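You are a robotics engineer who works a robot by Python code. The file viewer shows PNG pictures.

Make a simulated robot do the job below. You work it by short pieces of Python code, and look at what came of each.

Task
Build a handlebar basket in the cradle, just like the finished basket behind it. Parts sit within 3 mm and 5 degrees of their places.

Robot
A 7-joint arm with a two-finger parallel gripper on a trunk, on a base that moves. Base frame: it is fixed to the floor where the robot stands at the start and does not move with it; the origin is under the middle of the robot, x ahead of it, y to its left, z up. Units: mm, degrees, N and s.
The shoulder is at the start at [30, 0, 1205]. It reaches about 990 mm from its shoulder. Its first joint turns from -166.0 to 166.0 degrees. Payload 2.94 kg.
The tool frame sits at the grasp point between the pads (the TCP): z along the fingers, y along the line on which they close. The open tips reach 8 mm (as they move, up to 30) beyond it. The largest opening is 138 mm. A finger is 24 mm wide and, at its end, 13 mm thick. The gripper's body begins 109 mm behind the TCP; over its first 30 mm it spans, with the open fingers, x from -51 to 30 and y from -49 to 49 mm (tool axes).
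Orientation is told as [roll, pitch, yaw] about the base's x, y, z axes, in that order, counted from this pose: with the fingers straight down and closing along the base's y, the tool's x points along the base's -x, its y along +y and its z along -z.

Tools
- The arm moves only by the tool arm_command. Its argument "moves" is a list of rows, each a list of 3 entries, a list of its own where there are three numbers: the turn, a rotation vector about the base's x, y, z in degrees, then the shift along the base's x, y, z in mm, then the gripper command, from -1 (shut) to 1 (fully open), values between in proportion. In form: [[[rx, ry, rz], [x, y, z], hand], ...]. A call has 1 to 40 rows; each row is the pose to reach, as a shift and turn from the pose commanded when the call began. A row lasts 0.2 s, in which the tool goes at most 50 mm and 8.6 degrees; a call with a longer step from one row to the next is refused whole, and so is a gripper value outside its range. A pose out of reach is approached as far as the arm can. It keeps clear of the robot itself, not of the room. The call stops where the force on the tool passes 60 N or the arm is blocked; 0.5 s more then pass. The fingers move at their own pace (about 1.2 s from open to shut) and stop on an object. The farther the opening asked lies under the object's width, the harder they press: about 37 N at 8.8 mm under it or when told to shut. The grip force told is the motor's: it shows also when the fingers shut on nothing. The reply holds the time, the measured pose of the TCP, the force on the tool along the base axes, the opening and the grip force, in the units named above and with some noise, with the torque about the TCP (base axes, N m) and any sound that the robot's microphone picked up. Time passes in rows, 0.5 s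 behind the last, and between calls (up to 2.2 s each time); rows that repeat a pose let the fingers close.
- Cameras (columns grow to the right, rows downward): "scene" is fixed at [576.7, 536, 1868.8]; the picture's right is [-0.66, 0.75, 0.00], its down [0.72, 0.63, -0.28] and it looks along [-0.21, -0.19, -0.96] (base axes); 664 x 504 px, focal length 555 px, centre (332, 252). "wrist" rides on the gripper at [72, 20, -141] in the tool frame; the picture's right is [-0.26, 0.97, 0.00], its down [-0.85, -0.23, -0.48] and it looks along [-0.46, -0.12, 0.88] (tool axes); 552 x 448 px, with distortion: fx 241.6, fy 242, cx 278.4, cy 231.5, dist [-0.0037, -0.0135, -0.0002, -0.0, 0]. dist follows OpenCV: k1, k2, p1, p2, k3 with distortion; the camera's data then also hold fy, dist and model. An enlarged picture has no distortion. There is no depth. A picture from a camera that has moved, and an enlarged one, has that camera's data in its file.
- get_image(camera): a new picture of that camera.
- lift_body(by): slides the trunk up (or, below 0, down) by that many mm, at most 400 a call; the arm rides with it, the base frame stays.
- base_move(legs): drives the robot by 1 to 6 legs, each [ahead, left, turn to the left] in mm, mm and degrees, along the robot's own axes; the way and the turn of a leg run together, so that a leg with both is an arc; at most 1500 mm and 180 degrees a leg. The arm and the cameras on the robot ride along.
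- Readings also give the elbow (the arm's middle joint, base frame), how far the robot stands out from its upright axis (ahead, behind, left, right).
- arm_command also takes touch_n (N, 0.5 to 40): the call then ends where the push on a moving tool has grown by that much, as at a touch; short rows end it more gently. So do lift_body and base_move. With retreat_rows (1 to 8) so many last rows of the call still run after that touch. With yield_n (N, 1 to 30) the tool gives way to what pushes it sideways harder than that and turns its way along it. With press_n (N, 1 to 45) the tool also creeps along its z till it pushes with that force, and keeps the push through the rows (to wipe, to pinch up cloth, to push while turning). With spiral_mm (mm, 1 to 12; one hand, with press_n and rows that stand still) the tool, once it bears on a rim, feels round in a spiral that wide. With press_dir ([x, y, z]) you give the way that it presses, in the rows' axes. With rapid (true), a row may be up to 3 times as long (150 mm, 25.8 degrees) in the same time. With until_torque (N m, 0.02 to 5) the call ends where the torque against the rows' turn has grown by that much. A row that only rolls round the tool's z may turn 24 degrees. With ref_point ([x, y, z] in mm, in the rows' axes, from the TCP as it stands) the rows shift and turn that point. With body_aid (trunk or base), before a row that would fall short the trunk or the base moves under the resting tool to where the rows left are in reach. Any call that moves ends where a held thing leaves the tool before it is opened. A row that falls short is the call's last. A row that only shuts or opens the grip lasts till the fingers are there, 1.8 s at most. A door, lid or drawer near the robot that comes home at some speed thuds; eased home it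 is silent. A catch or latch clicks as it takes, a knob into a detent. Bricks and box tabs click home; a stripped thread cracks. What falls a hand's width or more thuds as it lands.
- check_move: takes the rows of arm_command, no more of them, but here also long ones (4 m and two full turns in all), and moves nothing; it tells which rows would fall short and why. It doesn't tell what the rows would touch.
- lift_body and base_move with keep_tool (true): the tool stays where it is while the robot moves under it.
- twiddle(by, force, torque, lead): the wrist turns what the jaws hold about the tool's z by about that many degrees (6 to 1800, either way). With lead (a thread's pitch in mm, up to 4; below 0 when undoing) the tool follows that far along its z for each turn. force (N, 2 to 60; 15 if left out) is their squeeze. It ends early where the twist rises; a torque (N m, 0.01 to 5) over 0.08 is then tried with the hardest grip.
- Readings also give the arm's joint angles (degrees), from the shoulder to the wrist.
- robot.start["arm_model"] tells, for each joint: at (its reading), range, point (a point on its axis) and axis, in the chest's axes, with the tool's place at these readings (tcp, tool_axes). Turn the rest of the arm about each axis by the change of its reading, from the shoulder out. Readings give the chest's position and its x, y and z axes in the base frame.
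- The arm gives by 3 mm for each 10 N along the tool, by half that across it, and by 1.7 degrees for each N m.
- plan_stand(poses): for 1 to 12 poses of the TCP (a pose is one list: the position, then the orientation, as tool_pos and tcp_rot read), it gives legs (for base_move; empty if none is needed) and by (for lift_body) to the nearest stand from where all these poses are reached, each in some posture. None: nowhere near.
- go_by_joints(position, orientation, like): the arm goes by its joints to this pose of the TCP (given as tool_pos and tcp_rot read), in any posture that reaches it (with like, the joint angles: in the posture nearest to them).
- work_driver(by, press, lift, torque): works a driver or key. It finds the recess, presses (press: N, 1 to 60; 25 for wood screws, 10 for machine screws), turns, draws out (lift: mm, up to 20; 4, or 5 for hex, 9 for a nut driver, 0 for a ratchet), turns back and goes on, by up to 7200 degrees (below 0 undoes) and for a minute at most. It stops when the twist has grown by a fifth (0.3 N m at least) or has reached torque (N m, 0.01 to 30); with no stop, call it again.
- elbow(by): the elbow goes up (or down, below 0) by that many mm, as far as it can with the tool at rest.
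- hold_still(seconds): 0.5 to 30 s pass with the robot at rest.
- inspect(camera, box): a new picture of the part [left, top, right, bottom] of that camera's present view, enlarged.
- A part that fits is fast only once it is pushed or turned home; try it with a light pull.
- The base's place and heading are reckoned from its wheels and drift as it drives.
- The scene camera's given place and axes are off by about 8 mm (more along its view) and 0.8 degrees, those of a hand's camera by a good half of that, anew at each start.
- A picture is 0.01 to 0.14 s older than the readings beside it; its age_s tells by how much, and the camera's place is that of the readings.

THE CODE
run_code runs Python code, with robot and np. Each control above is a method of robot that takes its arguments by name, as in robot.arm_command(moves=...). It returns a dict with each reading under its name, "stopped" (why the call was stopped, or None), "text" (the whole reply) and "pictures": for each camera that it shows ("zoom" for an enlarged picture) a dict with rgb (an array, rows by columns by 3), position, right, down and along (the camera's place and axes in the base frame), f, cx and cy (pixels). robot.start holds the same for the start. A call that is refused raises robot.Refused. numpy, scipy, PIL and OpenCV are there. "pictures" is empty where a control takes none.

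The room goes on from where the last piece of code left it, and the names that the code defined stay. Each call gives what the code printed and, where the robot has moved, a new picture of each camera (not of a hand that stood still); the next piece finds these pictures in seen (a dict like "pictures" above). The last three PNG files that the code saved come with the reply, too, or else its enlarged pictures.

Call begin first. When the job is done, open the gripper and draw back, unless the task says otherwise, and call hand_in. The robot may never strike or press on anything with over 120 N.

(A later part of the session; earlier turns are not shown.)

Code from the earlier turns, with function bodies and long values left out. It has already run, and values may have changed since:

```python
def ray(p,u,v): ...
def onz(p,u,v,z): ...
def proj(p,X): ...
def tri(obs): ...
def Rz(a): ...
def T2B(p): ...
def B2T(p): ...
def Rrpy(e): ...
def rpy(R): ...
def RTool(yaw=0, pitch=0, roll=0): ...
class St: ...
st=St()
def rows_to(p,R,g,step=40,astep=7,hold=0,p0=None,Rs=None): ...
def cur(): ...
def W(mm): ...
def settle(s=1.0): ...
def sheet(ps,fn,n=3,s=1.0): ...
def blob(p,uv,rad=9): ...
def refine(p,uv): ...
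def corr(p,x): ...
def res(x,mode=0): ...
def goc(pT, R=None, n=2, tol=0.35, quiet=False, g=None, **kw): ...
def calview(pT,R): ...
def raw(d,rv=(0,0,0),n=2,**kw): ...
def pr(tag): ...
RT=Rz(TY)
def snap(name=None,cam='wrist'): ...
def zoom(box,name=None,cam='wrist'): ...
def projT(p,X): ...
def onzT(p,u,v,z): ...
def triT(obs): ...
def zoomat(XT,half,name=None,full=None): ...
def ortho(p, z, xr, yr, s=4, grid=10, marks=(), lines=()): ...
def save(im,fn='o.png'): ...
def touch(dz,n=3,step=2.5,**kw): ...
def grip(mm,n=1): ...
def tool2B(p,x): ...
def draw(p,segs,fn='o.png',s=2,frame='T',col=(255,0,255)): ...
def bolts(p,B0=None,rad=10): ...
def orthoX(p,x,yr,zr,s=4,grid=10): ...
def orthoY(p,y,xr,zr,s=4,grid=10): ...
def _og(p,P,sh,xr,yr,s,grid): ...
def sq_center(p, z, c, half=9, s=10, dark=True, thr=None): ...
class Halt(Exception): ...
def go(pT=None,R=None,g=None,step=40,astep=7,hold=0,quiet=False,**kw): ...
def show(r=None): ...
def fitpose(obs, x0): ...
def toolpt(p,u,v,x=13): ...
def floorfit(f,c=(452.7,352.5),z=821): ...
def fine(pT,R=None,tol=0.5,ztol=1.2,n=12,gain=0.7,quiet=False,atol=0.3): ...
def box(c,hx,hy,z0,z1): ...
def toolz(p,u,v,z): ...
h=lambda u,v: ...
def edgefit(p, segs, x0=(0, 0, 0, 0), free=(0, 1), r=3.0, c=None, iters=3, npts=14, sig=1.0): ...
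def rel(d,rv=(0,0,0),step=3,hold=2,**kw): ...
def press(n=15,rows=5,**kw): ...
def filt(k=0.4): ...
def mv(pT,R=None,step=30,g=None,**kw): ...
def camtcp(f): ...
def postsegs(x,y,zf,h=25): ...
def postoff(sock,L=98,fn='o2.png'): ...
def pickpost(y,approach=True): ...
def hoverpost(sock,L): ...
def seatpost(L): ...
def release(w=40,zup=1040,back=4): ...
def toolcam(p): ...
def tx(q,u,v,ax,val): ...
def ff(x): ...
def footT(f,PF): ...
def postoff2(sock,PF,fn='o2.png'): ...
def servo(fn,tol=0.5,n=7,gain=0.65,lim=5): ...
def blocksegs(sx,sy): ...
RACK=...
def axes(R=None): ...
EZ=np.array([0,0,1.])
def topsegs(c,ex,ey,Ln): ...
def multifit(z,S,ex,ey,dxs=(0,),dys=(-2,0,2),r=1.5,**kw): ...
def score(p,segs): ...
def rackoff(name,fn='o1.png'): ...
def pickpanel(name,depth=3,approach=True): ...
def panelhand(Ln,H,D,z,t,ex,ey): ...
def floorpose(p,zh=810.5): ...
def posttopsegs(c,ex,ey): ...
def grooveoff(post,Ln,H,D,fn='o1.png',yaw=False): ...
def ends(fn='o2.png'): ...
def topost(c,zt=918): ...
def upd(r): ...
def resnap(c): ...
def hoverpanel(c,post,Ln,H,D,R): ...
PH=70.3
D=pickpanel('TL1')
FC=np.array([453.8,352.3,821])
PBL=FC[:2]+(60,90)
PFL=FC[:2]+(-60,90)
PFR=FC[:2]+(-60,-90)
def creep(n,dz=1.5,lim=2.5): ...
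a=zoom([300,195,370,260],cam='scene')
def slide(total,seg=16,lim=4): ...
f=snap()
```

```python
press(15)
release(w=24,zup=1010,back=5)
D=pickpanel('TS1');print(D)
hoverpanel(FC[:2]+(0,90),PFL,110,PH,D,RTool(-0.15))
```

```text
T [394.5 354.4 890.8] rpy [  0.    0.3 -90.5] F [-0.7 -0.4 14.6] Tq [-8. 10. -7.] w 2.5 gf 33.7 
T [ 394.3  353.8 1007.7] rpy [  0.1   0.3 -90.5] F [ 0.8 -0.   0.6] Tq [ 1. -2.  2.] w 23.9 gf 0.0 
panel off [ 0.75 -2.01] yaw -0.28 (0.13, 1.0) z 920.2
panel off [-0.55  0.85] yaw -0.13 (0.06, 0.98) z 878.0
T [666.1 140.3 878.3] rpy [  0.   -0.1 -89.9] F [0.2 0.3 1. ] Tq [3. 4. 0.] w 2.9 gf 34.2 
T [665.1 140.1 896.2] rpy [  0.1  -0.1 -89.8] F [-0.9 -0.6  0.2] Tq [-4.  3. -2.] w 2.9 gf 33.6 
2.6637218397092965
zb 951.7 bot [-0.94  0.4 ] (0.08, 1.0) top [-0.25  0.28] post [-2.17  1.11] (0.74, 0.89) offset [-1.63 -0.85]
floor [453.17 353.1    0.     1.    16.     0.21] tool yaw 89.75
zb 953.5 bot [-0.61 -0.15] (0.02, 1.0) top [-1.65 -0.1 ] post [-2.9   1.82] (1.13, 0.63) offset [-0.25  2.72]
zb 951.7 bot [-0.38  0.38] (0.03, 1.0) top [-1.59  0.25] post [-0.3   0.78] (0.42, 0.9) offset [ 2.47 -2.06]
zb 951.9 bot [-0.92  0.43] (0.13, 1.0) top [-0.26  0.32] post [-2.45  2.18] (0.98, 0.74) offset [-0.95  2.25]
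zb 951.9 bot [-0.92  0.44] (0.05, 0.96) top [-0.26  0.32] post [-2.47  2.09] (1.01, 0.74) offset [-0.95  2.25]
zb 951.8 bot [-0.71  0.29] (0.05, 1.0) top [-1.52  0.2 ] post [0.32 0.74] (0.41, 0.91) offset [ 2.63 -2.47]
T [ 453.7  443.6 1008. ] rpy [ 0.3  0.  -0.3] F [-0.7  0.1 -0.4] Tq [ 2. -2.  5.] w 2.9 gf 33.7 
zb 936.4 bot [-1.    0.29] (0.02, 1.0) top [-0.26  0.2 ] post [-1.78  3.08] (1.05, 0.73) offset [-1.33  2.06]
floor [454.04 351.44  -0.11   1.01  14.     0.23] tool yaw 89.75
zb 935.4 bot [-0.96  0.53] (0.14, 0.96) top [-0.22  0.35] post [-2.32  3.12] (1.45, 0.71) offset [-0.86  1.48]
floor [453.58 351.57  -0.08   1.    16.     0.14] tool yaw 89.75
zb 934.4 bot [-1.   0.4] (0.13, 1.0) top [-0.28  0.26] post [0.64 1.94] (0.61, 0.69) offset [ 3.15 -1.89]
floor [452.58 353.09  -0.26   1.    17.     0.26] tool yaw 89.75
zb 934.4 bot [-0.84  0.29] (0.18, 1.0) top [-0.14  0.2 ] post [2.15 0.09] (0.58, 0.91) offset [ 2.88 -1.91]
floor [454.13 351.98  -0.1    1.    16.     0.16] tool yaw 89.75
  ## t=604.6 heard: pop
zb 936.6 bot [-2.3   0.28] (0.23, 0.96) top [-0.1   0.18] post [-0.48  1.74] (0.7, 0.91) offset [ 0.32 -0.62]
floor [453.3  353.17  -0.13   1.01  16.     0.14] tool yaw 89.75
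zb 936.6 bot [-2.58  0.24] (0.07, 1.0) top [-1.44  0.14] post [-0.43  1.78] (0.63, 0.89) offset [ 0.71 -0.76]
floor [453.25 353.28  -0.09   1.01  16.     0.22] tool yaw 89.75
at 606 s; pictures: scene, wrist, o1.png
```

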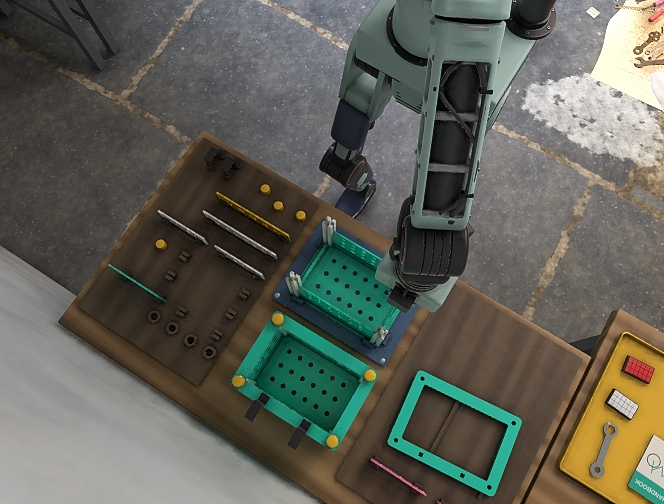

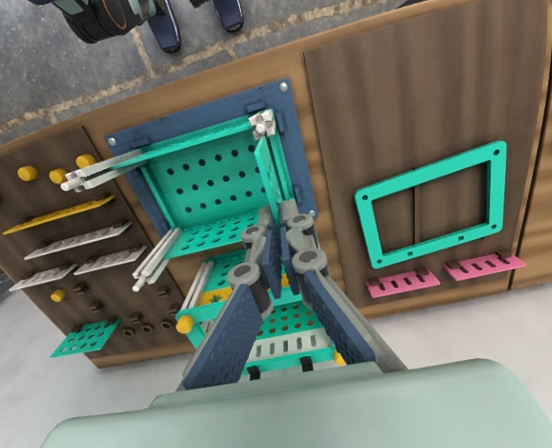

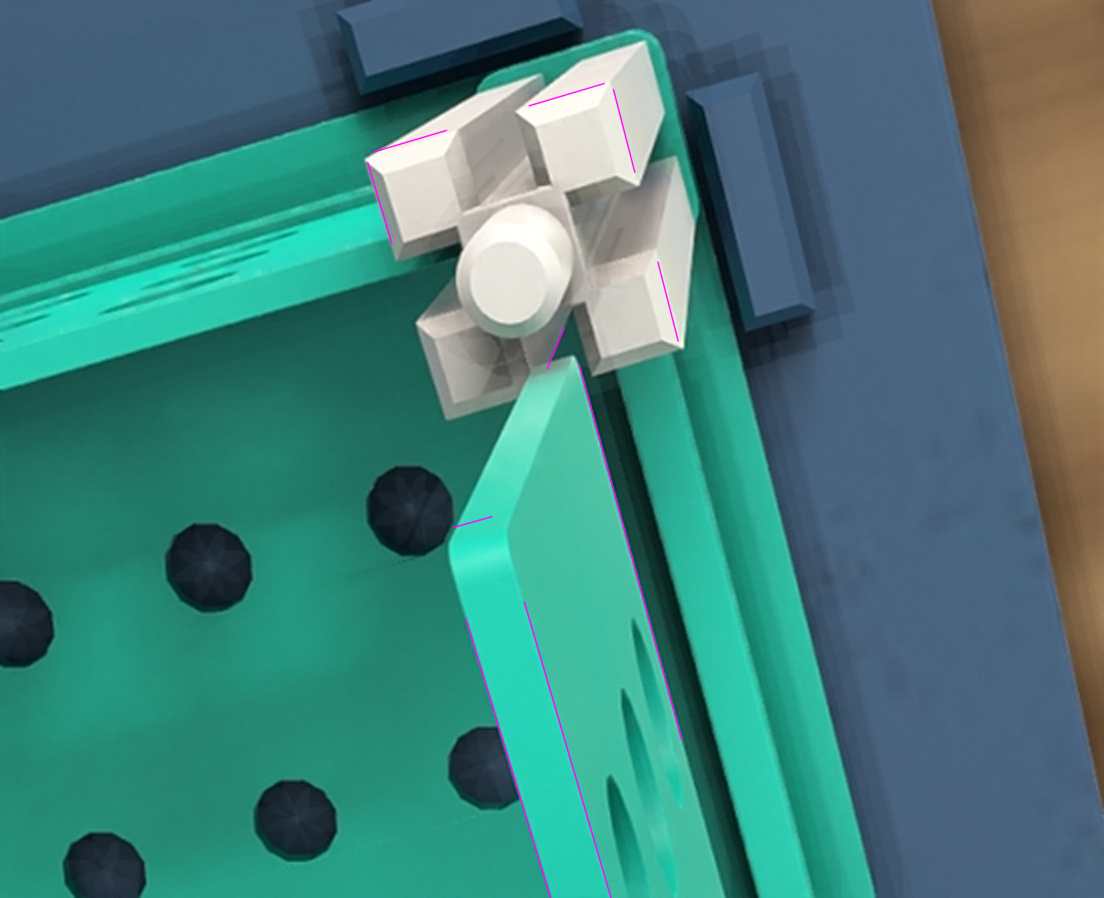

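```python
def posttopsegs2(c,ex,ey):
    c=np.array([c[0],c[1],928.])
    return [[c-9*ey+ex*3,c-9*ey+ex*8.5],[c-9*ey-ex*4.5,c-9*ey-ex*8.5],[c-9*ex-ey*8.5,c-9*ex-ey*6.5],[c-9*ex+ey*3.5,c-9*ex+ey*8.5],
            [c+9*ex-9*ey-EZ*5,c+9*ex-9*ey-EZ*60],[c-9*ex+9*ey-EZ*5,c-9*ex+9*ey-EZ*60]]
def grooveoff(post,Ln,H,D,fn='o1.png',yaw=False):
    f=snap();t=camtcp(f);ex=B2T(st.R[:,0]);ey=B2T(st.R[:,1]);ez=B2T(st.R[:,2]);hx,hy=axes()
    b=t+ez*(D+H)+ex*Ln/2
    z=zoomat(b-ex*4+EZ*15,46,None,f)
    fp=floorpose(f)
    pe=np.array(post[:2],float)
    if fp is not None:
        pe=np.array(fp[:2])+(Rz(fp[2])[:2,:2]@(pe-FC[:2]))
    if Ln>150:
        S=[[b+1.5*ey-ez*4,b+1.5*ey-ez*min(25,H-6)],[b+1.5*ey-ex*3,b+1.5*ey-ex*30]];PS=posttopsegs(pe,hx,hy)
    else:
        S=[[b-1.5*ey-ez*4,b-1.5*ey-ez*min(40,H-6)],[b+1.5*ey-ex*3,b+1.5*ey-ex*25],[b-1.0*ey-ez*1.7,b+1.0*ey-ez*1.7]];PS=posttopsegs2(pe,hx,hy)
    a,oa,ea=multifit(z,S,hx,hy,dxs=(-1.5,0,1.5),dys=(0,),r=0.8)
    c,oc,ec=multifit(z,PS,hx,hy,dxs=(-1.2,0,1.2),dys=(-1.2,0,1.2),r=1.0)
    d=(pe+c[:2]-5*hx[:2])-(b[:2]+a[:2])
    tp=t+ez*D
    draw(z,oa+oc+[[tp+ex*(Ln/2-25)+s*1.5*ey,tp+ex*Ln/2+s*1.5*ey,tp+ex*Ln/2-s*1.5*ey] for s in(-1,1)],fn)
    ty=np.degrees(np.arctan2(hy[1],hy[0]));ty=(ty+45)%90-45
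    st.dyaw=0 if fp is None else fp[2]-ty
    print('zb %.1f'%b[2],'bot',a[:2],ea,'post-floor',c[:2],ec,'OFFSET',d,'dyaw %.2f'%st.dyaw,'n',None if fp is None else fp[4])
    st.zb=b[2]
    return d
d=grooveoff(PFL,110,PH,D)
```

```text
zb 935.8 bot [-0.6   0.02] (0.23, 1.0) post-floor [0.38 0.73] (0.52, 1.0) OFFSET [-1.69  0.31] dyaw 0.12 n 15
at 606 s; pictures: o1.png
```

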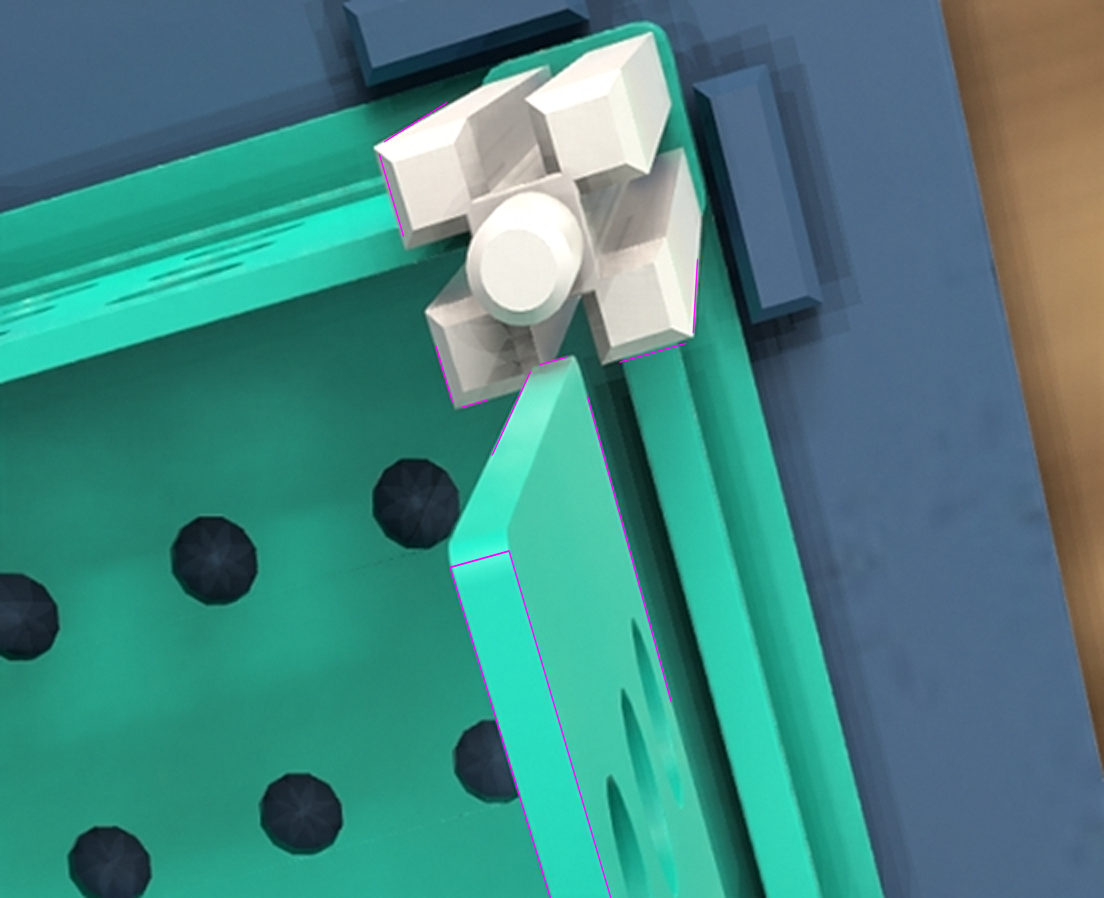

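```python
def servo(fn,tol=0.5,n=7,gain=0.6,lim=5,d=None):
    for i in range(n):
        if d is None or i>0: d=fn()
        if np.linalg.norm(d)<tol: return True
        assert np.linalg.norm(d)<lim
        if i<n-1: rel([gain*d[0],gain*d[1],0])
    return False
g=lambda:grooveoff(PFL,110,PH,D)
ok=servo(g,tol=0.55,d=d,n=8)
if ok:
    ok=creep(5,dz=2.5);d=g()
```

```text
zb 935.0 bot [-0.4   0.34] (0.25, 1.0) post-floor [0.24 0.59] (0.65, 1.0) OFFSET [-1.08 -0.73] dyaw 0.14 n 15
zb 935.4 bot [-1.99  0.29] (0.29, 0.9) post-floor [0.52 0.68] (0.37, 1.0) OFFSET [1.82 0.19] dyaw 0.29 n 16
zb 936.0 bot [-0.86  0.03] (0.23, 0.98) post-floor [0.47 0.9 ] (0.56, 1.0) OFFSET [-1.14  0.59] dyaw 0.16 n 16
zb 936.1 bot [-0.81  0.04] (0.25, 0.95) post-floor [0.46 0.91] (0.48, 1.0) OFFSET [-1.06  0.48] dyaw 0.15 n 16
zb 935.5 bot [-2.16  0.48] (0.28, 0.9) post-floor [0.48 0.51] (0.61, 1.0) OFFSET [1.79 0.13] dyaw 0.14 n 16
zb 935.4 bot [ 0.21 -0.4 ] (0.35, 0.79) post-floor [0.26 0.5 ] (0.59, 1.0) OFFSET [-1.32  0.42] dyaw 0.14 n 16
zb 937.3 bot [-0.46  0.03] (0.18, 1.0) post-floor [0.24 1.01] (0.66, 1.0) OFFSET [-0.46 -0.5 ] dyaw 0.16 n 16
at 611 s; pictures: scene, wrist, o1.png
```

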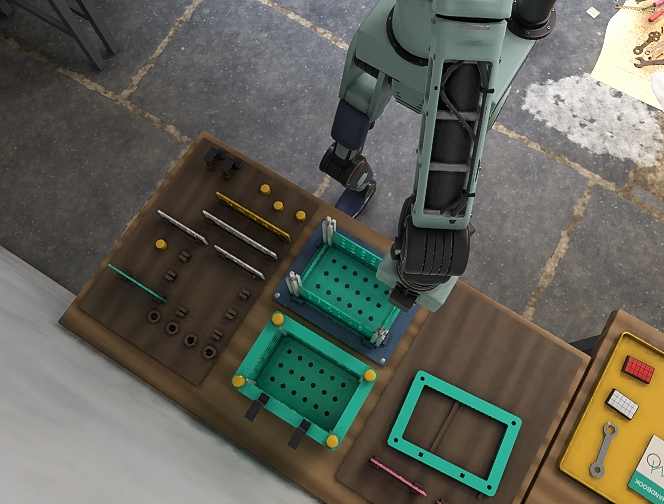

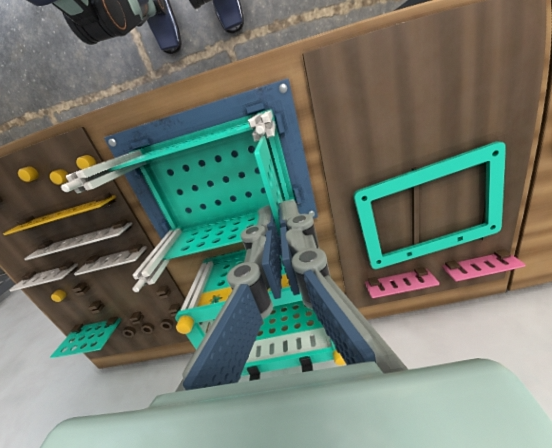

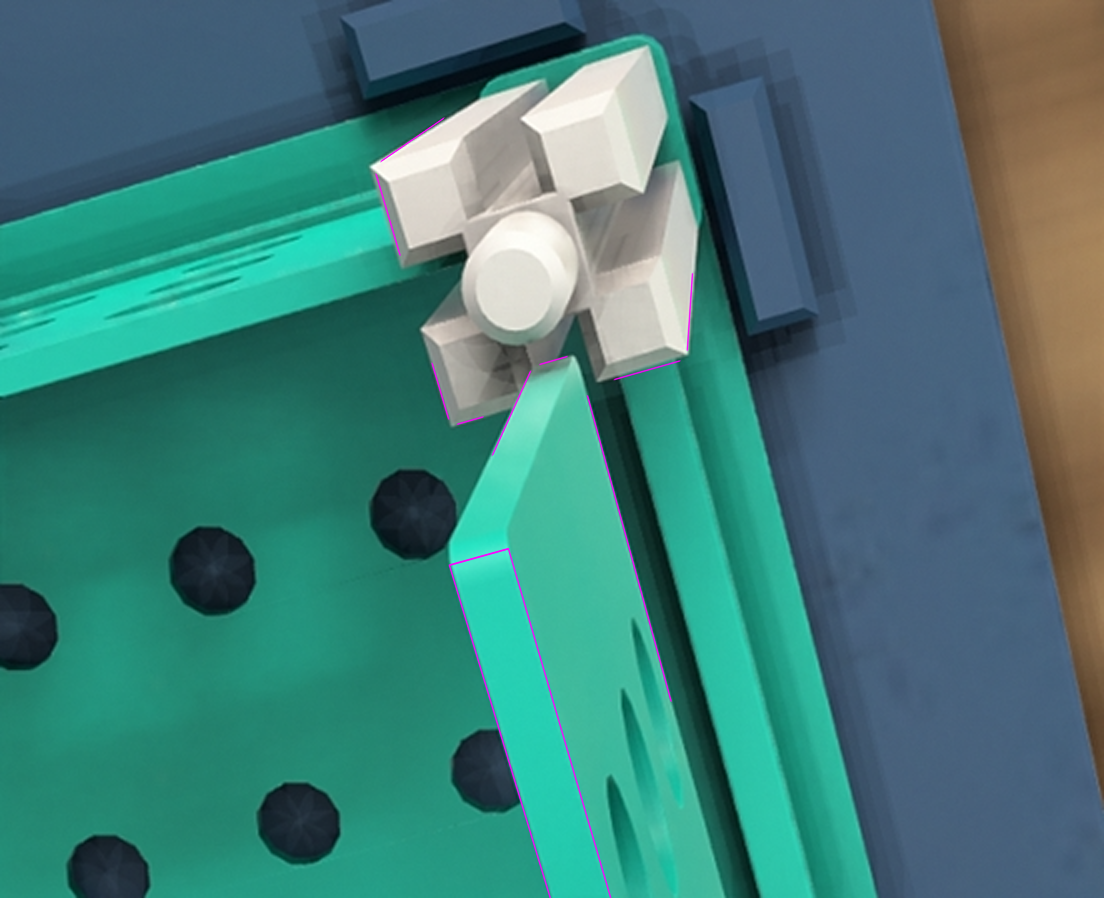

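```python
ok=creep(6,dz=2.5);d=g()
if ok:
    hit=slide(st.zb-821+5)
    f=snap();print('bottom',camtcp(f)[2]-D-PH,B2T(st.p)[2]-D-PH);ends()
```

```text
1007.6 F [-0.15  0.16 -0.22] Tq [ 1. -2. -1.] yaw -0.3 
1005.2 F [ 0.08  0.04 -0.57] Tq [ 1. -1. -1.] yaw -0.3 
1001.0 F [-0.23 -0.14 -0.25] Tq [ 2. -0.  1.] yaw -0.3 
999.8 F [ 0.1   0.   -0.22] Tq [ 0.  1. -1.] yaw -0.3 
996.4 F [-0.3   0.08 -0.17] Tq [-1.  2. -1.] yaw -0.3 
993.7 F [ 0.05  0.19 -0.44] Tq [-1. -3.  0.] yaw -0.3 
zb 921.0 bot [-0.55  0.17] (0.47, 0.9) post-floor [0.22 1.33] (0.6, 0.99) OFFSET [ 0.22 -0.54] dyaw 0.13 n 18
978.0 F [-0.27 -0.03 -0.17] Tq [-1. -1. -1.] 
962.4 F [ 0.38 -0.11 -0.12] Tq [-1.  2.  1.] 
946.7 F [-0.12 -0.38 -0.33] Tq [-2.  2.  1.] 
930.5 F [-0.08  0.26 -0.41] Tq [ 1. -0.  0.] 
913.4 F [-0.16 -0.45  0.04] Tq [-0.  3. -4.] 
900.5 F [ 0.08 -0.3  -0.48] Tq [-2. -1.  1.] 
891.4 F [ 0.29 -0.66  0.4 ] Tq [0. 0. 0.] STOP
bottom 818.7691779104598 818.4362781602907
at 637 s; pictures: scene, wrist, o1.png, o2.png
```

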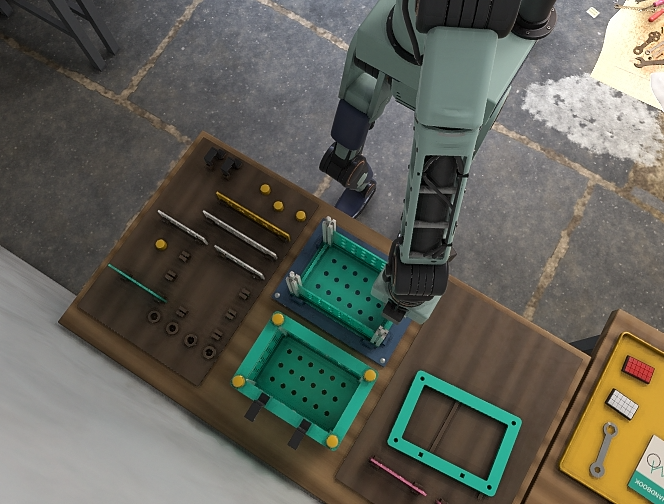

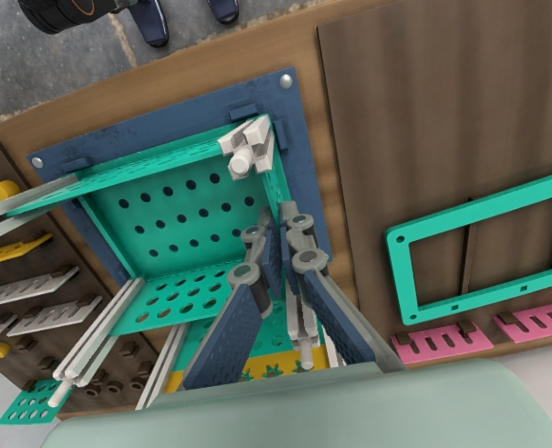

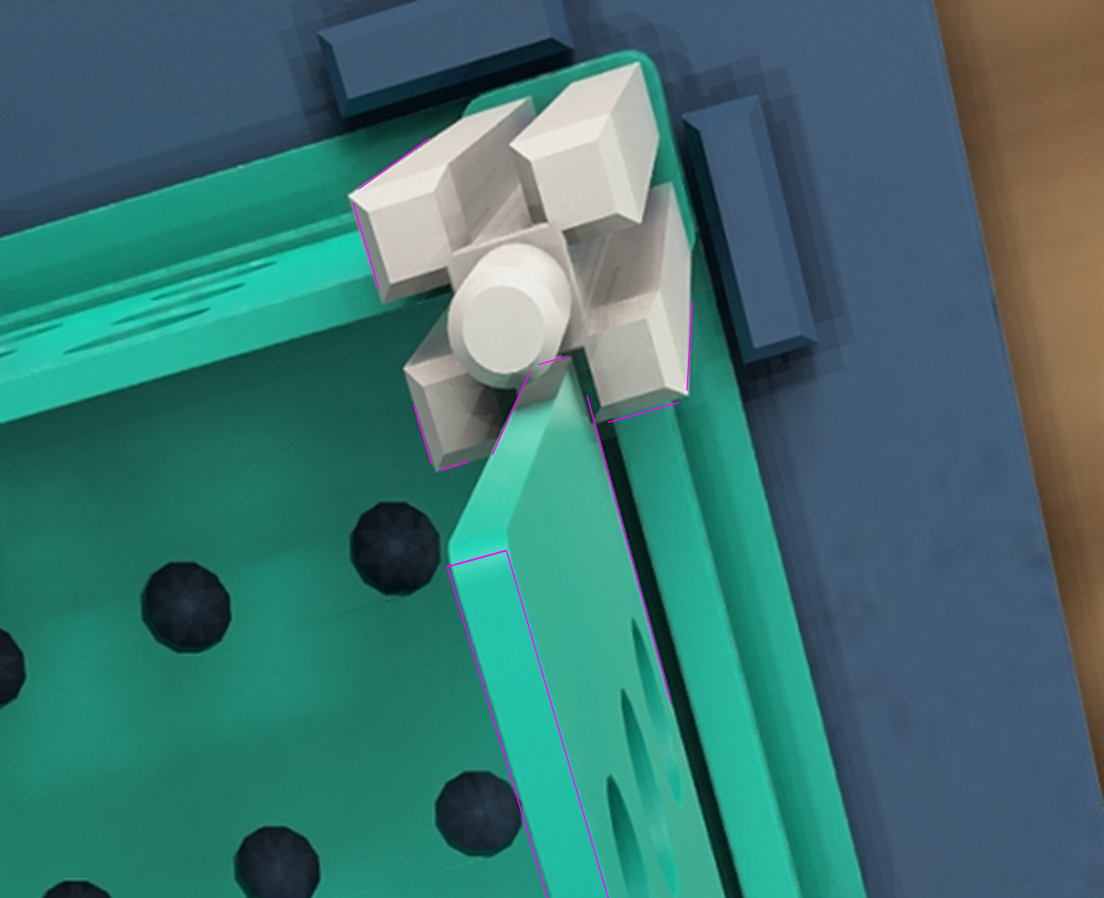

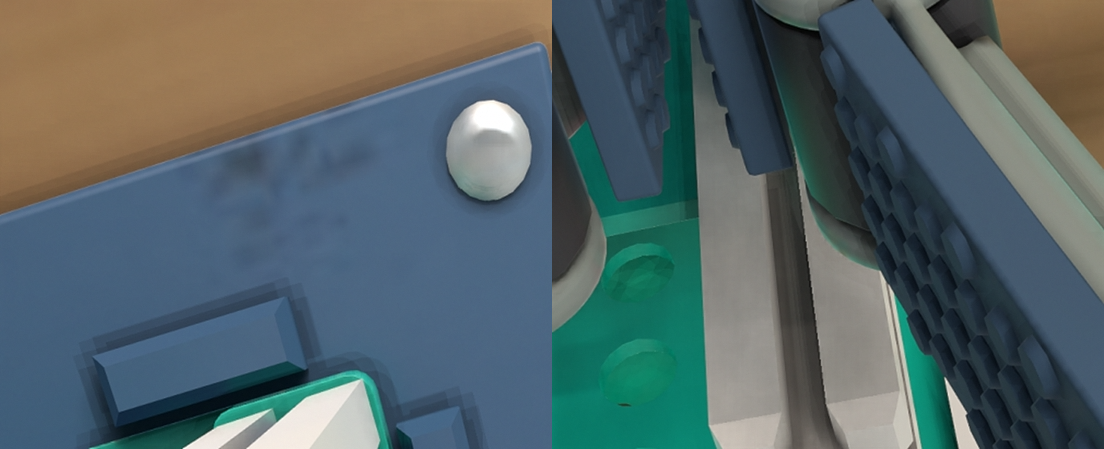

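```python
def grooveoff(post,Ln,H,D,fn='o1.png',yaw=False):
    f=snap();t=camtcp(f);ex=B2T(st.R[:,0]);ey=B2T(st.R[:,1]);ez=B2T(st.R[:,2]);hx,hy=axes()
    b=t+ez*(D+H)+ex*Ln/2
    z=zoomat(b-ex*4+EZ*15,46,None,f)
    fp=floorpose(f)
    pe=np.array(post[:2],float)
    if fp is not None:
        pe=np.array(fp[:2])+(Rz(fp[2])[:2,:2]@(pe-FC[:2]))
    if Ln>150:
        S=[[b+1.5*ey-ez*4,b+1.5*ey-ez*min(25,H-6)],[b+1.5*ey-ex*3,b+1.5*ey-ex*30]];PS=posttopsegs(pe,hx,hy)
    else:
        S=[[b-1.5*ey-ez*4,b-1.5*ey-ez*(H-5)],[b+1.5*ey-ex*3,b+1.5*ey-ex*25],[b-1.0*ey-ez*1.7,b+1.0*ey-ez*1.7]];PS=posttopsegs2(pe,hx,hy)
    a,oa,ea=multifit(z,S,hx,hy,dxs=(-1.5,-.5,.5,1.5) if len(st.ih)<2 else (np.median(st.ih,0)@hx[:2],),dys=(0,),r=0.7)
    st.ih.append(a[:2]);am=np.median(st.ih,0)
    c,oc,ec=multifit(z,PS,hx,hy,dxs=(-1.2,0,1.2),dys=(-1.2,0,1.2),r=1.0)
    d=(pe+c[:2]-5*hx[:2])-(b[:2]+am)
    tp=t+ez*D
    draw(z,oa+oc+[[tp+ex*(Ln/2-25)+s*1.5*ey,tp+ex*Ln/2+s*1.5*ey,tp+ex*Ln/2-s*1.5*ey] for s in(-1,1)],fn)
    ty=np.degrees(np.arctan2(hy[1],hy[0]));ty=(ty+45)%90-45
    st.dyaw=0 if fp is None else fp[2]-ty
    print('zb %.1f'%b[2],'bot',a[:2],ea,'post-floor',c[:2],ec,'OFFSET',d,'dyaw %.2f'%st.dyaw,'n',None if fp is None else fp[4])
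    st.zb=b[2]
    return d
def hoverpanel(c,post,Ln,H,D,R):
    x0,y0=cur()[:2];st.ih=[]
    zt=max(975+H+D,1020)
    mv([x0,y0,zt],step=20);mv([(x0+c[0])/2,(y0+c[1])/2,zt],R,step=25);mv([c[0],c[1],zt],R,step=25);mv([c[0],c[1],953+H+D],step=10)
    g=lambda:grooveoff(post,Ln,H,D)
    d=g();assert np.linalg.norm(d)<5
    if abs(st.dyaw)>0.3: rel([0,0,0],rv=[0,0,st.dyaw*.8]);d=None
    return servo(g,tol=0.65,n=8,d=d)
press(8)
release(w=24,zup=1010,back=2)
mv([480,300,1020],RTool(-45))
D=pickpanel('TS2');print(D)
ok=hoverpanel(FC[:2]+(0,-90),PFR,110,PH,D,RTool(-0.1));print(ok)
```

```text
T [455.3 443.2 891.3] rpy [ 0.3 -0.1 -0.3] F [ 0.1 -0.6  7.8] Tq [-4.  2. -1.] w 2.9 gf 33.4 
T [ 455.7  443.9 1009.6] rpy [ 0.3 -0.1 -0.3] F [-1.1  0.1  0.1] Tq [-1.  0.  0.] w 24.1 gf 0.0 
panel off [-1.07  1.77] yaw -0.12 (0.03, 0.83) z 919.7
panel off [1.03 0.13] yaw -0.20 (0.16, 0.95) z 880.4
panel off [0.99 0.38] yaw -0.18 (0.0, 0.88) z 880.6
panel off [ 0.16 -0.47] yaw -0.16 (0.14, 0.81) z 879.7
T [665.1   7.9 879.8] rpy [  0.1   0.2 -90.5] F [ 0.   0.7 -0.8] Tq [ 4. -3. -5.] w 2.7 gf 33.1 
T [664.4   6.6 898.2] rpy [  0.3   0.1 -90.1] F [-0.3  0.4  0.3] Tq [0. 0. 0.] w 2.7 gf 33.6 
4.453353607849863
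zb 951.9 bot [2.08 0.17] (0.02, 0.64) post-floor [0.14 0.16] (0.21, 1.0) OFFSET [-1.    0.25] dyaw 0.26 n 18
zb 952.2 bot [-0.45  0.02] (0.2, 0.71) post-floor [-0.04  0.08] (0.25, 1.0) OFFSET [ 1.22 -0.73] dyaw 0.21 n 18
zb 951.1 bot [0.94 0.34] (0.14, 0.6) post-floor [ 0.06 -0.12] (0.26, 1.0) OFFSET [-0.42 -0.09] dyaw 0.24 n 18
True
at 665 s; pictures: scene, wrist, o1.png
```

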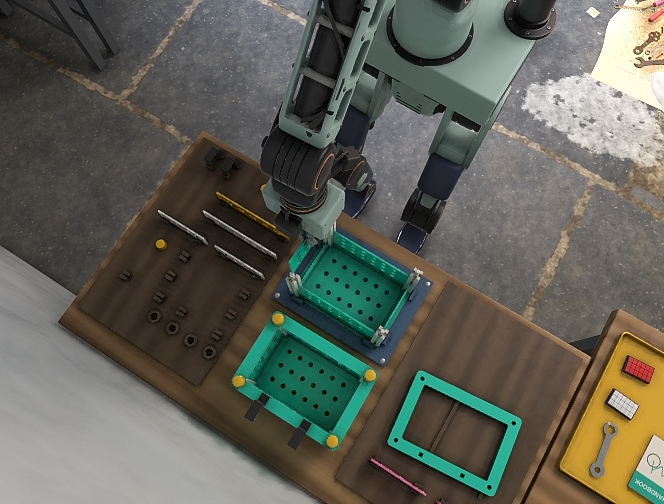

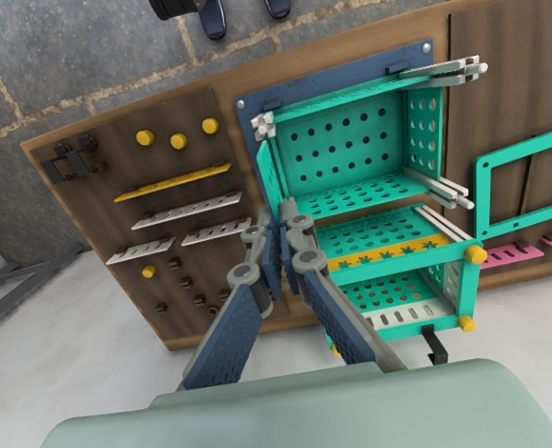

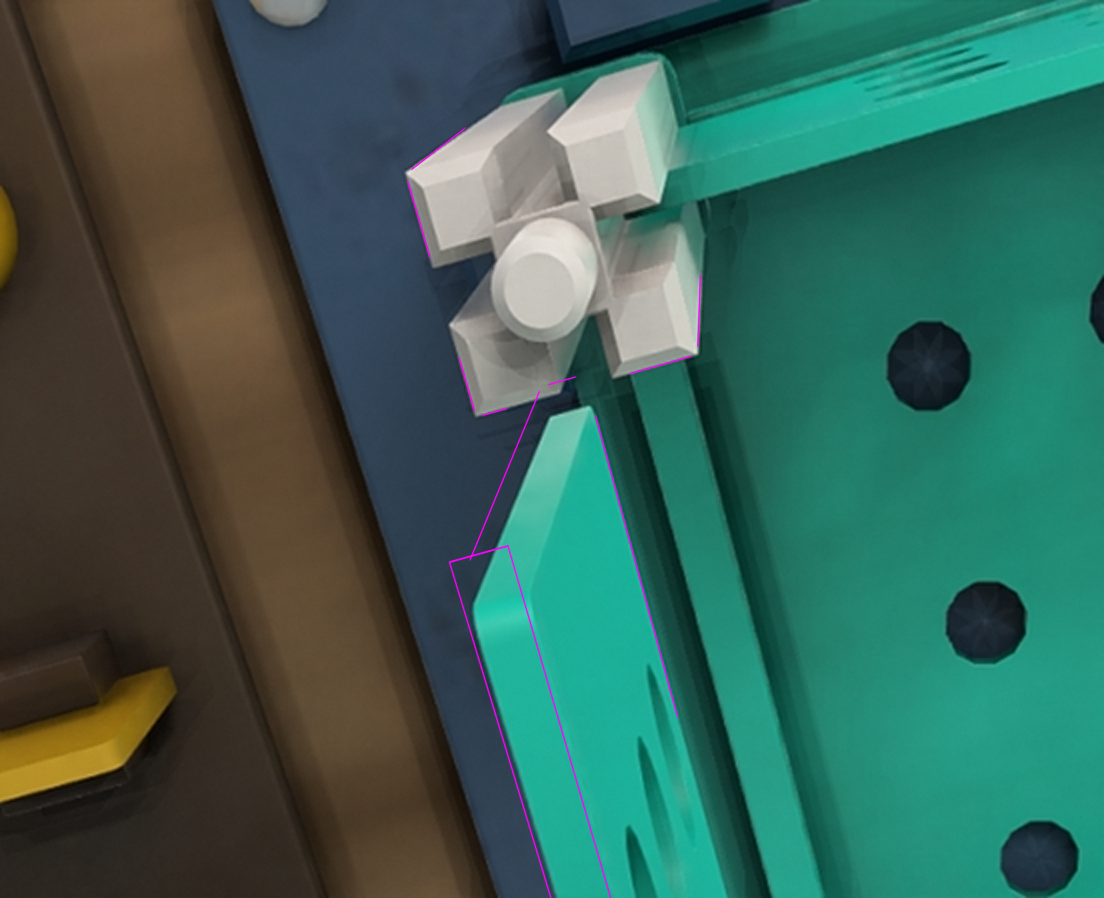

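```python
def grooveoff(post,Ln,H,D,fn='o1.png',yaw=False):
    f=snap();t=camtcp(f);ex=B2T(st.R[:,0]);ey=B2T(st.R[:,1]);ez=B2T(st.R[:,2]);hx,hy=axes()
    b=t+ez*(D+H)+ex*Ln/2
    z=zoomat(b-ex*4+EZ*15,46,None,f)
    fp=floorpose(f)
    pe=np.array(post[:2],float)
    if fp is not None:
        pe=np.array(fp[:2])+(Rz(fp[2])[:2,:2]@(pe-FC[:2]))
    if Ln>150:
        S=[[b+1.5*ey-ez*4,b+1.5*ey-ez*(H-5)],[b+1.5*ey-ex*3,b+1.5*ey-ex*30],[b-1.0*ey-ez*(H-1.5),b+1.0*ey-ez*(H-1.5)],[b-1.5*ey-ez*H-ex*4,b-1.5*ey-ez*H-ex*20]];PS=posttopsegs(pe,hx,hy)
    else:
        S=[[b-1.5*ey-ez*4,b-1.5*ey-ez*(H-5)],[b+1.5*ey-ex*3,b+1.5*ey-ex*25],[b-1.0*ey-ez*1.7,b+1.0*ey-ez*1.7],[b-1.5*ey-ez*H-ex*4,b-1.5*ey-ez*H-ex*14]];PS=posttopsegs2(pe,hx,hy)
    a,oa,ea=multifit(z,S,hx,hy,dxs=np.arange(-5,5.1,1) if len(st.ih)<1 else (np.median(st.ih,0)@hx[:2],),dys=(0,),r=0.7)
    if ea[1]>0.8: st.ih.append(a[:2])
    am=np.median(st.ih,0)
    c,oc,ec=multifit(z,PS,hx,hy,dxs=(-1.2,0,1.2),dys=(-1.2,0,1.2),r=1.0)
    d=(pe+c[:2]-5*hx[:2])-(b[:2]+am)
    draw(z,oa+oc,fn)
    ty=np.degrees(np.arctan2(hy[1],hy[0]));ty=(ty+45)%90-45
    st.dyaw=0 if fp is None else fp[2]-ty
    print('zb %.1f'%b[2],'bot',a[:2],ea,'post-floor',c[:2],ec,'OFFSET',d,'dyaw %.2f'%st.dyaw,'n',None if fp is None else fp[4])
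    st.zb=b[2]
    return d
import warnings;warnings.filterwarnings('ignore')
st.ih=[];g=lambda:grooveoff(PFR,110,PH,D)
ok=servo(g,tol=0.55,n=8);print(ok)
```

```text
zb 951.1 bot [2.98 0.27] (0.25, 1.0) post-floor [ 0.06 -0.12] (0.25, 1.0) OFFSET [-2.45 -0.18] dyaw 0.23 n 18
zb 951.5 bot [3.17 0.25] (0.23, 1.0) post-floor [ 0.14 -0.02] (0.3, 1.0) OFFSET [-1.32  0.57] dyaw 0.24 n 18
zb 952.3 bot [ 3.32 -0.02] (0.21, 1.0) post-floor [-0.12 -0.08] (0.26, 1.0) OFFSET [-0.53 -0.74] dyaw 0.32 n 18
zb 951.6 bot [3.   0.17] (0.26, 1.0) post-floor [0.27 0.31] (0.2, 1.0) OFFSET [-1.05 -0.24] dyaw 0.24 n 18
zb 951.6 bot [2.97 0.26] (0.29, 1.0) post-floor [0.34 0.1 ] (0.23, 1.0) OFFSET [-0.15  0.43] dyaw 0.09 n 18
True
at 668 s; pictures: scene, wrist, o1.png
```

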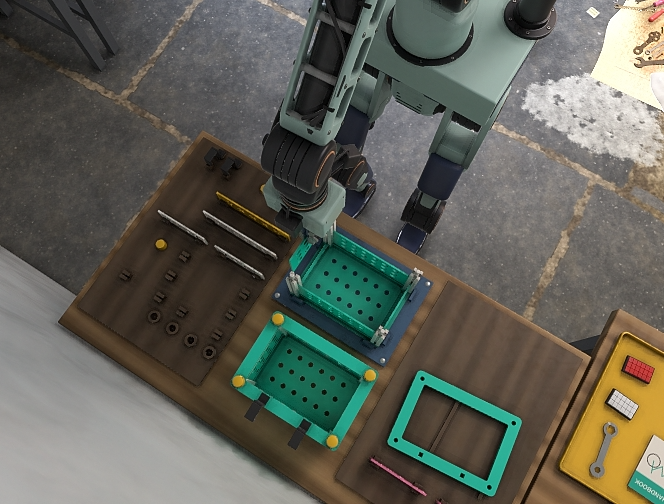

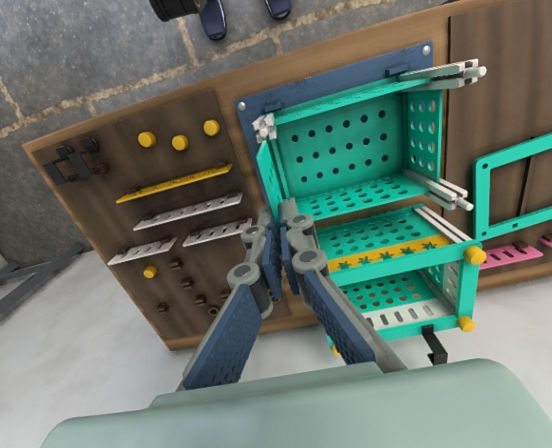

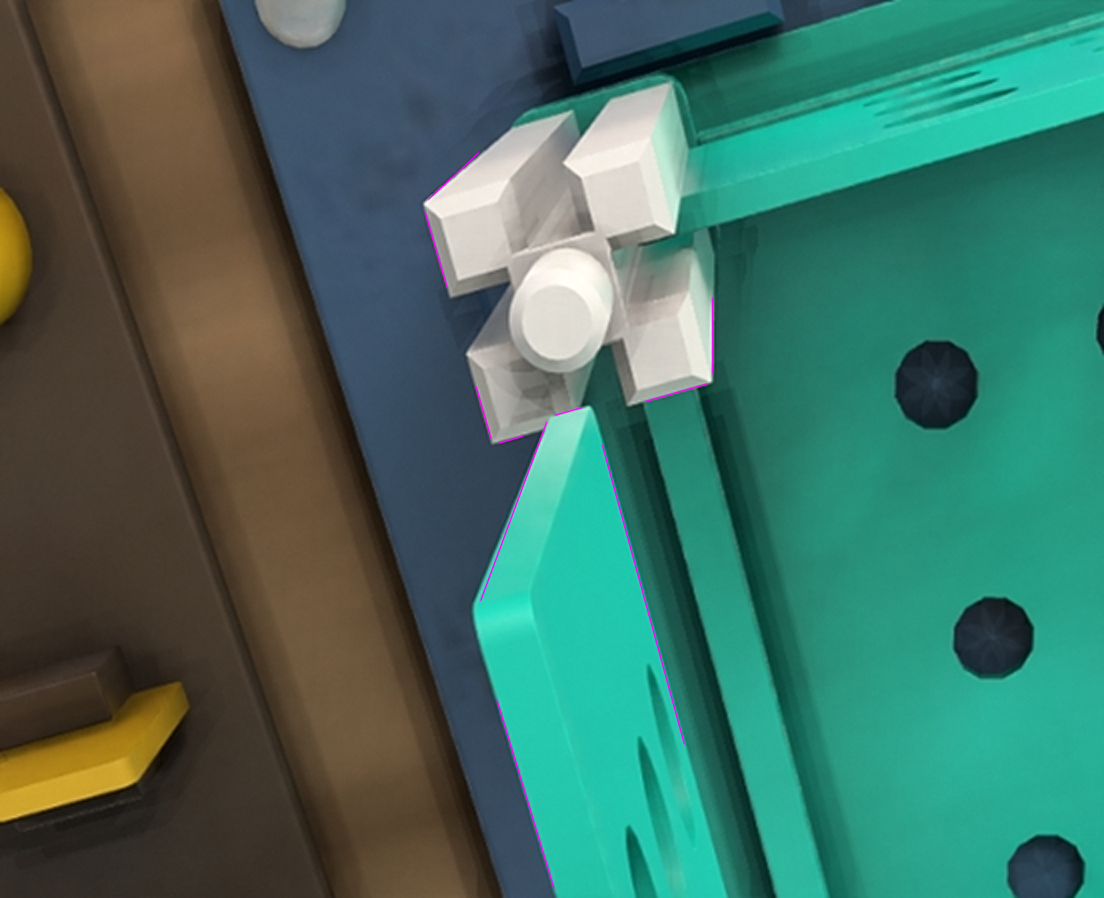

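```python
def enter(g):
    for k in range(3):
        r=rel([0,0,-6],step=1.2,hold=2,touch_n=2.5)
        if r['stopped']: show();g();return False
        servo(g,tol=0.8,n=3,gain=.5,lim=3.5)
    ok=creep(5,dz=2.5);g()
    return ok
ok=enter(g)
if ok:
    hit=slide(st.zb-821+6)
    f=snap();print('bottom',camtcp(f)[2]-D-PH,B2T(st.p)[2]-D-PH)
```

```text
zb 947.2 bot [3.04 0.19] (0.25, 1.0) post-floor [-0.01 -0.45] (0.28, 1.0) OFFSET [-0.11  0.14] dyaw 0.06 n 18
zb 939.8 bot [3.05 0.26] (0.28, 0.96) post-floor [ 0.03 -0.09] (0.28, 1.0) OFFSET [ 0.33 -0.47] dyaw 0.31 n 18
zb 933.8 bot [2.77 0.2 ] (0.26, 0.95) post-floor [-0.05  0.16] (0.28, 1.0) OFFSET [1.   0.36] dyaw 0.16 n 18
zb 934.8 bot [2.98 0.24] (0.3, 0.86) post-floor [-0.21 -0.19] (0.28, 1.0) OFFSET [ 0.39 -0.3 ] dyaw 0.24 n 18
1006.8 F [-0.1  -0.6  -0.17] Tq [-3.  2. -3.] yaw -0.4 
1003.3 F [-0.23  0.19  0.04] Tq [-3. -0. -4.] yaw -0.4 
1001.4 F [ 0.02  0.04 -0.3 ] Tq [-1.  2.  2.] yaw -0.4 
  ## t=679.6 heard: pop
1000.2 F [ 0.12 -0.1  -0.13] Tq [-3. -0.  3.] yaw -0.4 
995.7 F [-0.21 -0.02  0.13] Tq [2. 2. 2.] yaw -0.4 
zb 921.4 bot [2.91 0.14] (0.26, 1.0) post-floor [-0.03  0.22] (0.25, 1.0) OFFSET [-1.02 -0.18] dyaw 0.31 n 18
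  ## t=683.6 heard: pop
981.4 F [-0.11 -0.04 -0.56] Tq [-1.  1.  0.] 
965.6 F [-0.27  0.25 -0.7 ] Tq [ 2.  2. -2.] 
948.7 F [ 0.04 -0.07  0.  ] Tq [0. 2. 2.] 
933.1 F [-0.23  0.33 -0.08] Tq [4. 5. 2.] 
916.8 F [0.08 0.03 0.06] Tq [ 1. -1.  2.] 
899.6 F [ 0.04  0.18 -0.28] Tq [-1.  1. -1.] 
895.1 F [0.19 1.08 1.2 ] Tq [-3.  2.  0.] STOP
bottom 817.8845199961303 820.3466463921502
at 697 s; pictures: scene, wrist, o1.png
```

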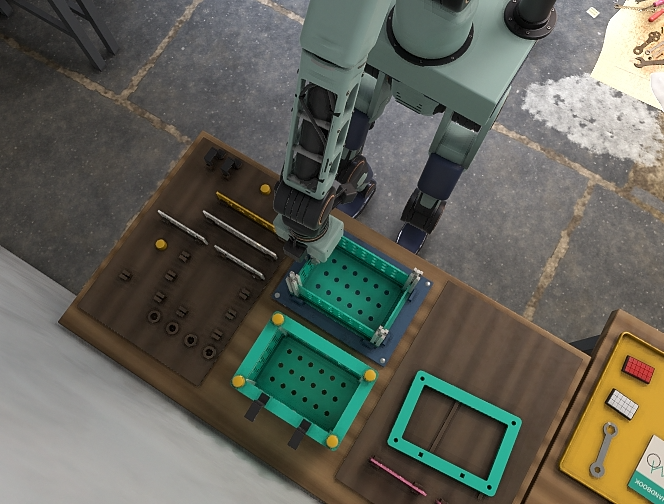

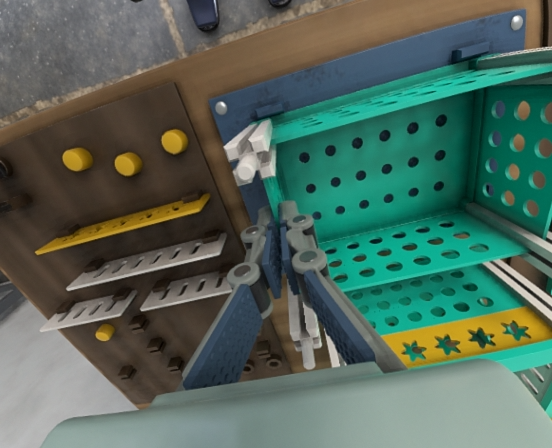

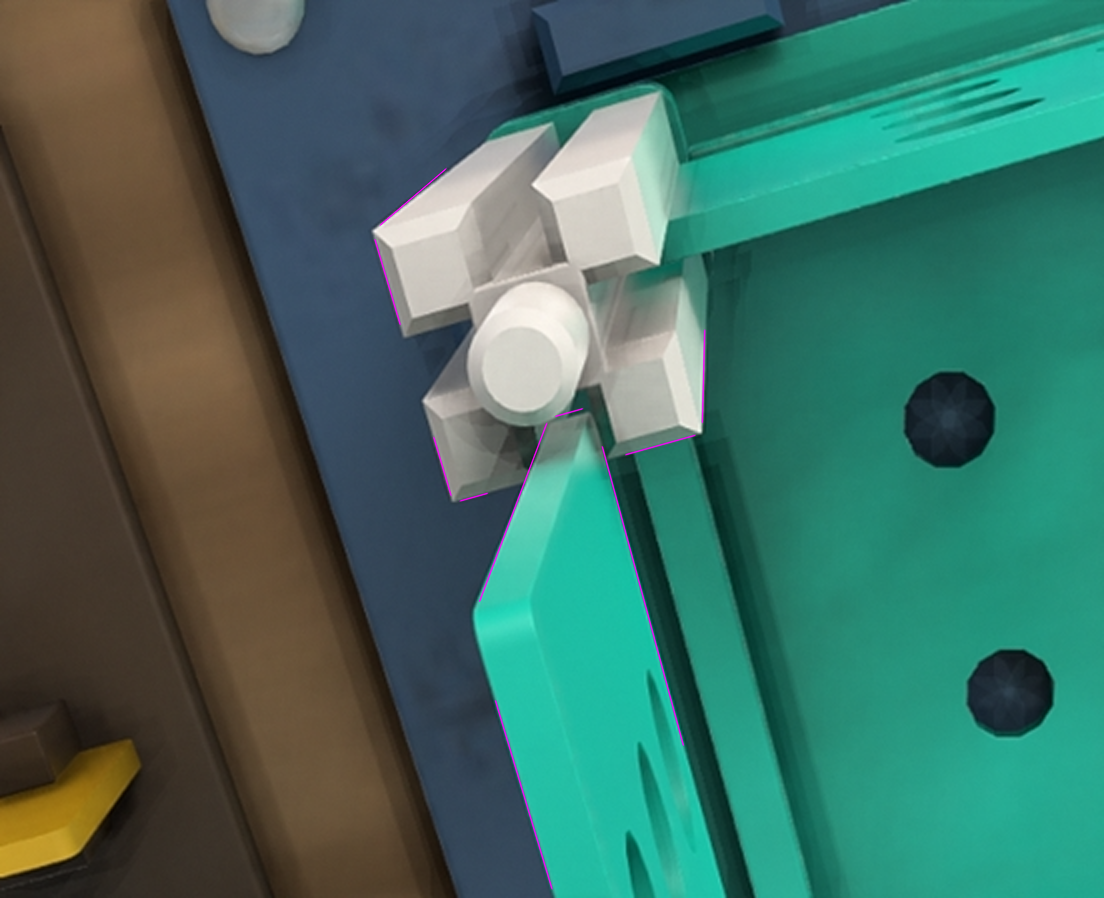

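```python
press(8)
release(w=24,zup=1020,back=2)
_rackoff=rackoff
def rackoff(name,fn='o2.png'):
    d=_rackoff(name,fn)
    if RACK[name][3]<150: d[1]=0.5*(RACK[name][1]-np.mean([B2T(st.p)[1],cur()[1]]))
    return d
SH=38.3
mv([470,200,1020],RTool(-45))
D=pickpanel('WL');print(D)
ok=hoverpanel(FC[:2]+(60,0),PBL,170,SH,D,RTool(-90.1));print(ok)
```

```text
T [450.9 262.  895. ] rpy [ 0.3  0.1 -0.4] F [-1.2  0.8  7.7] Tq [-1. 12.  2.] w 2.7 gf 33.8 
T [ 450.6  260.4 1016.2] rpy [ 0.3 -0.1 -0.4] F [-0.6  1.9 -0.1] Tq [ 0. -4.  2.] w 23.9 gf 0.1 
panel off [-0.22  1.02] yaw 0.20 (0.04, 1.0) z 887.4
panel off [-0.97 -1.76] yaw 0.38 (0.04, 1.0) z 844.9
panel off [ 0.39 -0.78] yaw 0.39 (0.05, 1.0) z 846.1
T [481.2 111.5 845.5] rpy [  0.4   0.1 -90.2] F [ 1.   0.8 -0.6] Tq [-3. -1.  8.] w 2.7 gf 33.2 
T [479.4 110.9 864.7] rpy [  0.3   0.1 -90.4] F [ 0.3 -1.1 -0.6] Tq [-1.  2. -3.] w 2.7 gf 33.7 
2.2120228319553235
zb 951.5 bot [-0.08 -0.59] (0.45, 0.96) post-floor [0.35 0.23] (0.35, 0.97) OFFSET [1.72 0.78] dyaw 0.11 n 12
zb 951.5 bot [-0.17 -0.85] (0.26, 0.88) post-floor [0.54 0.7 ] (0.3, 0.99) OFFSET [ 0.37 -0.45] dyaw 0.03 n 12
True
at 722 s; pictures: scene, wrist, o2.png, o1.png
```

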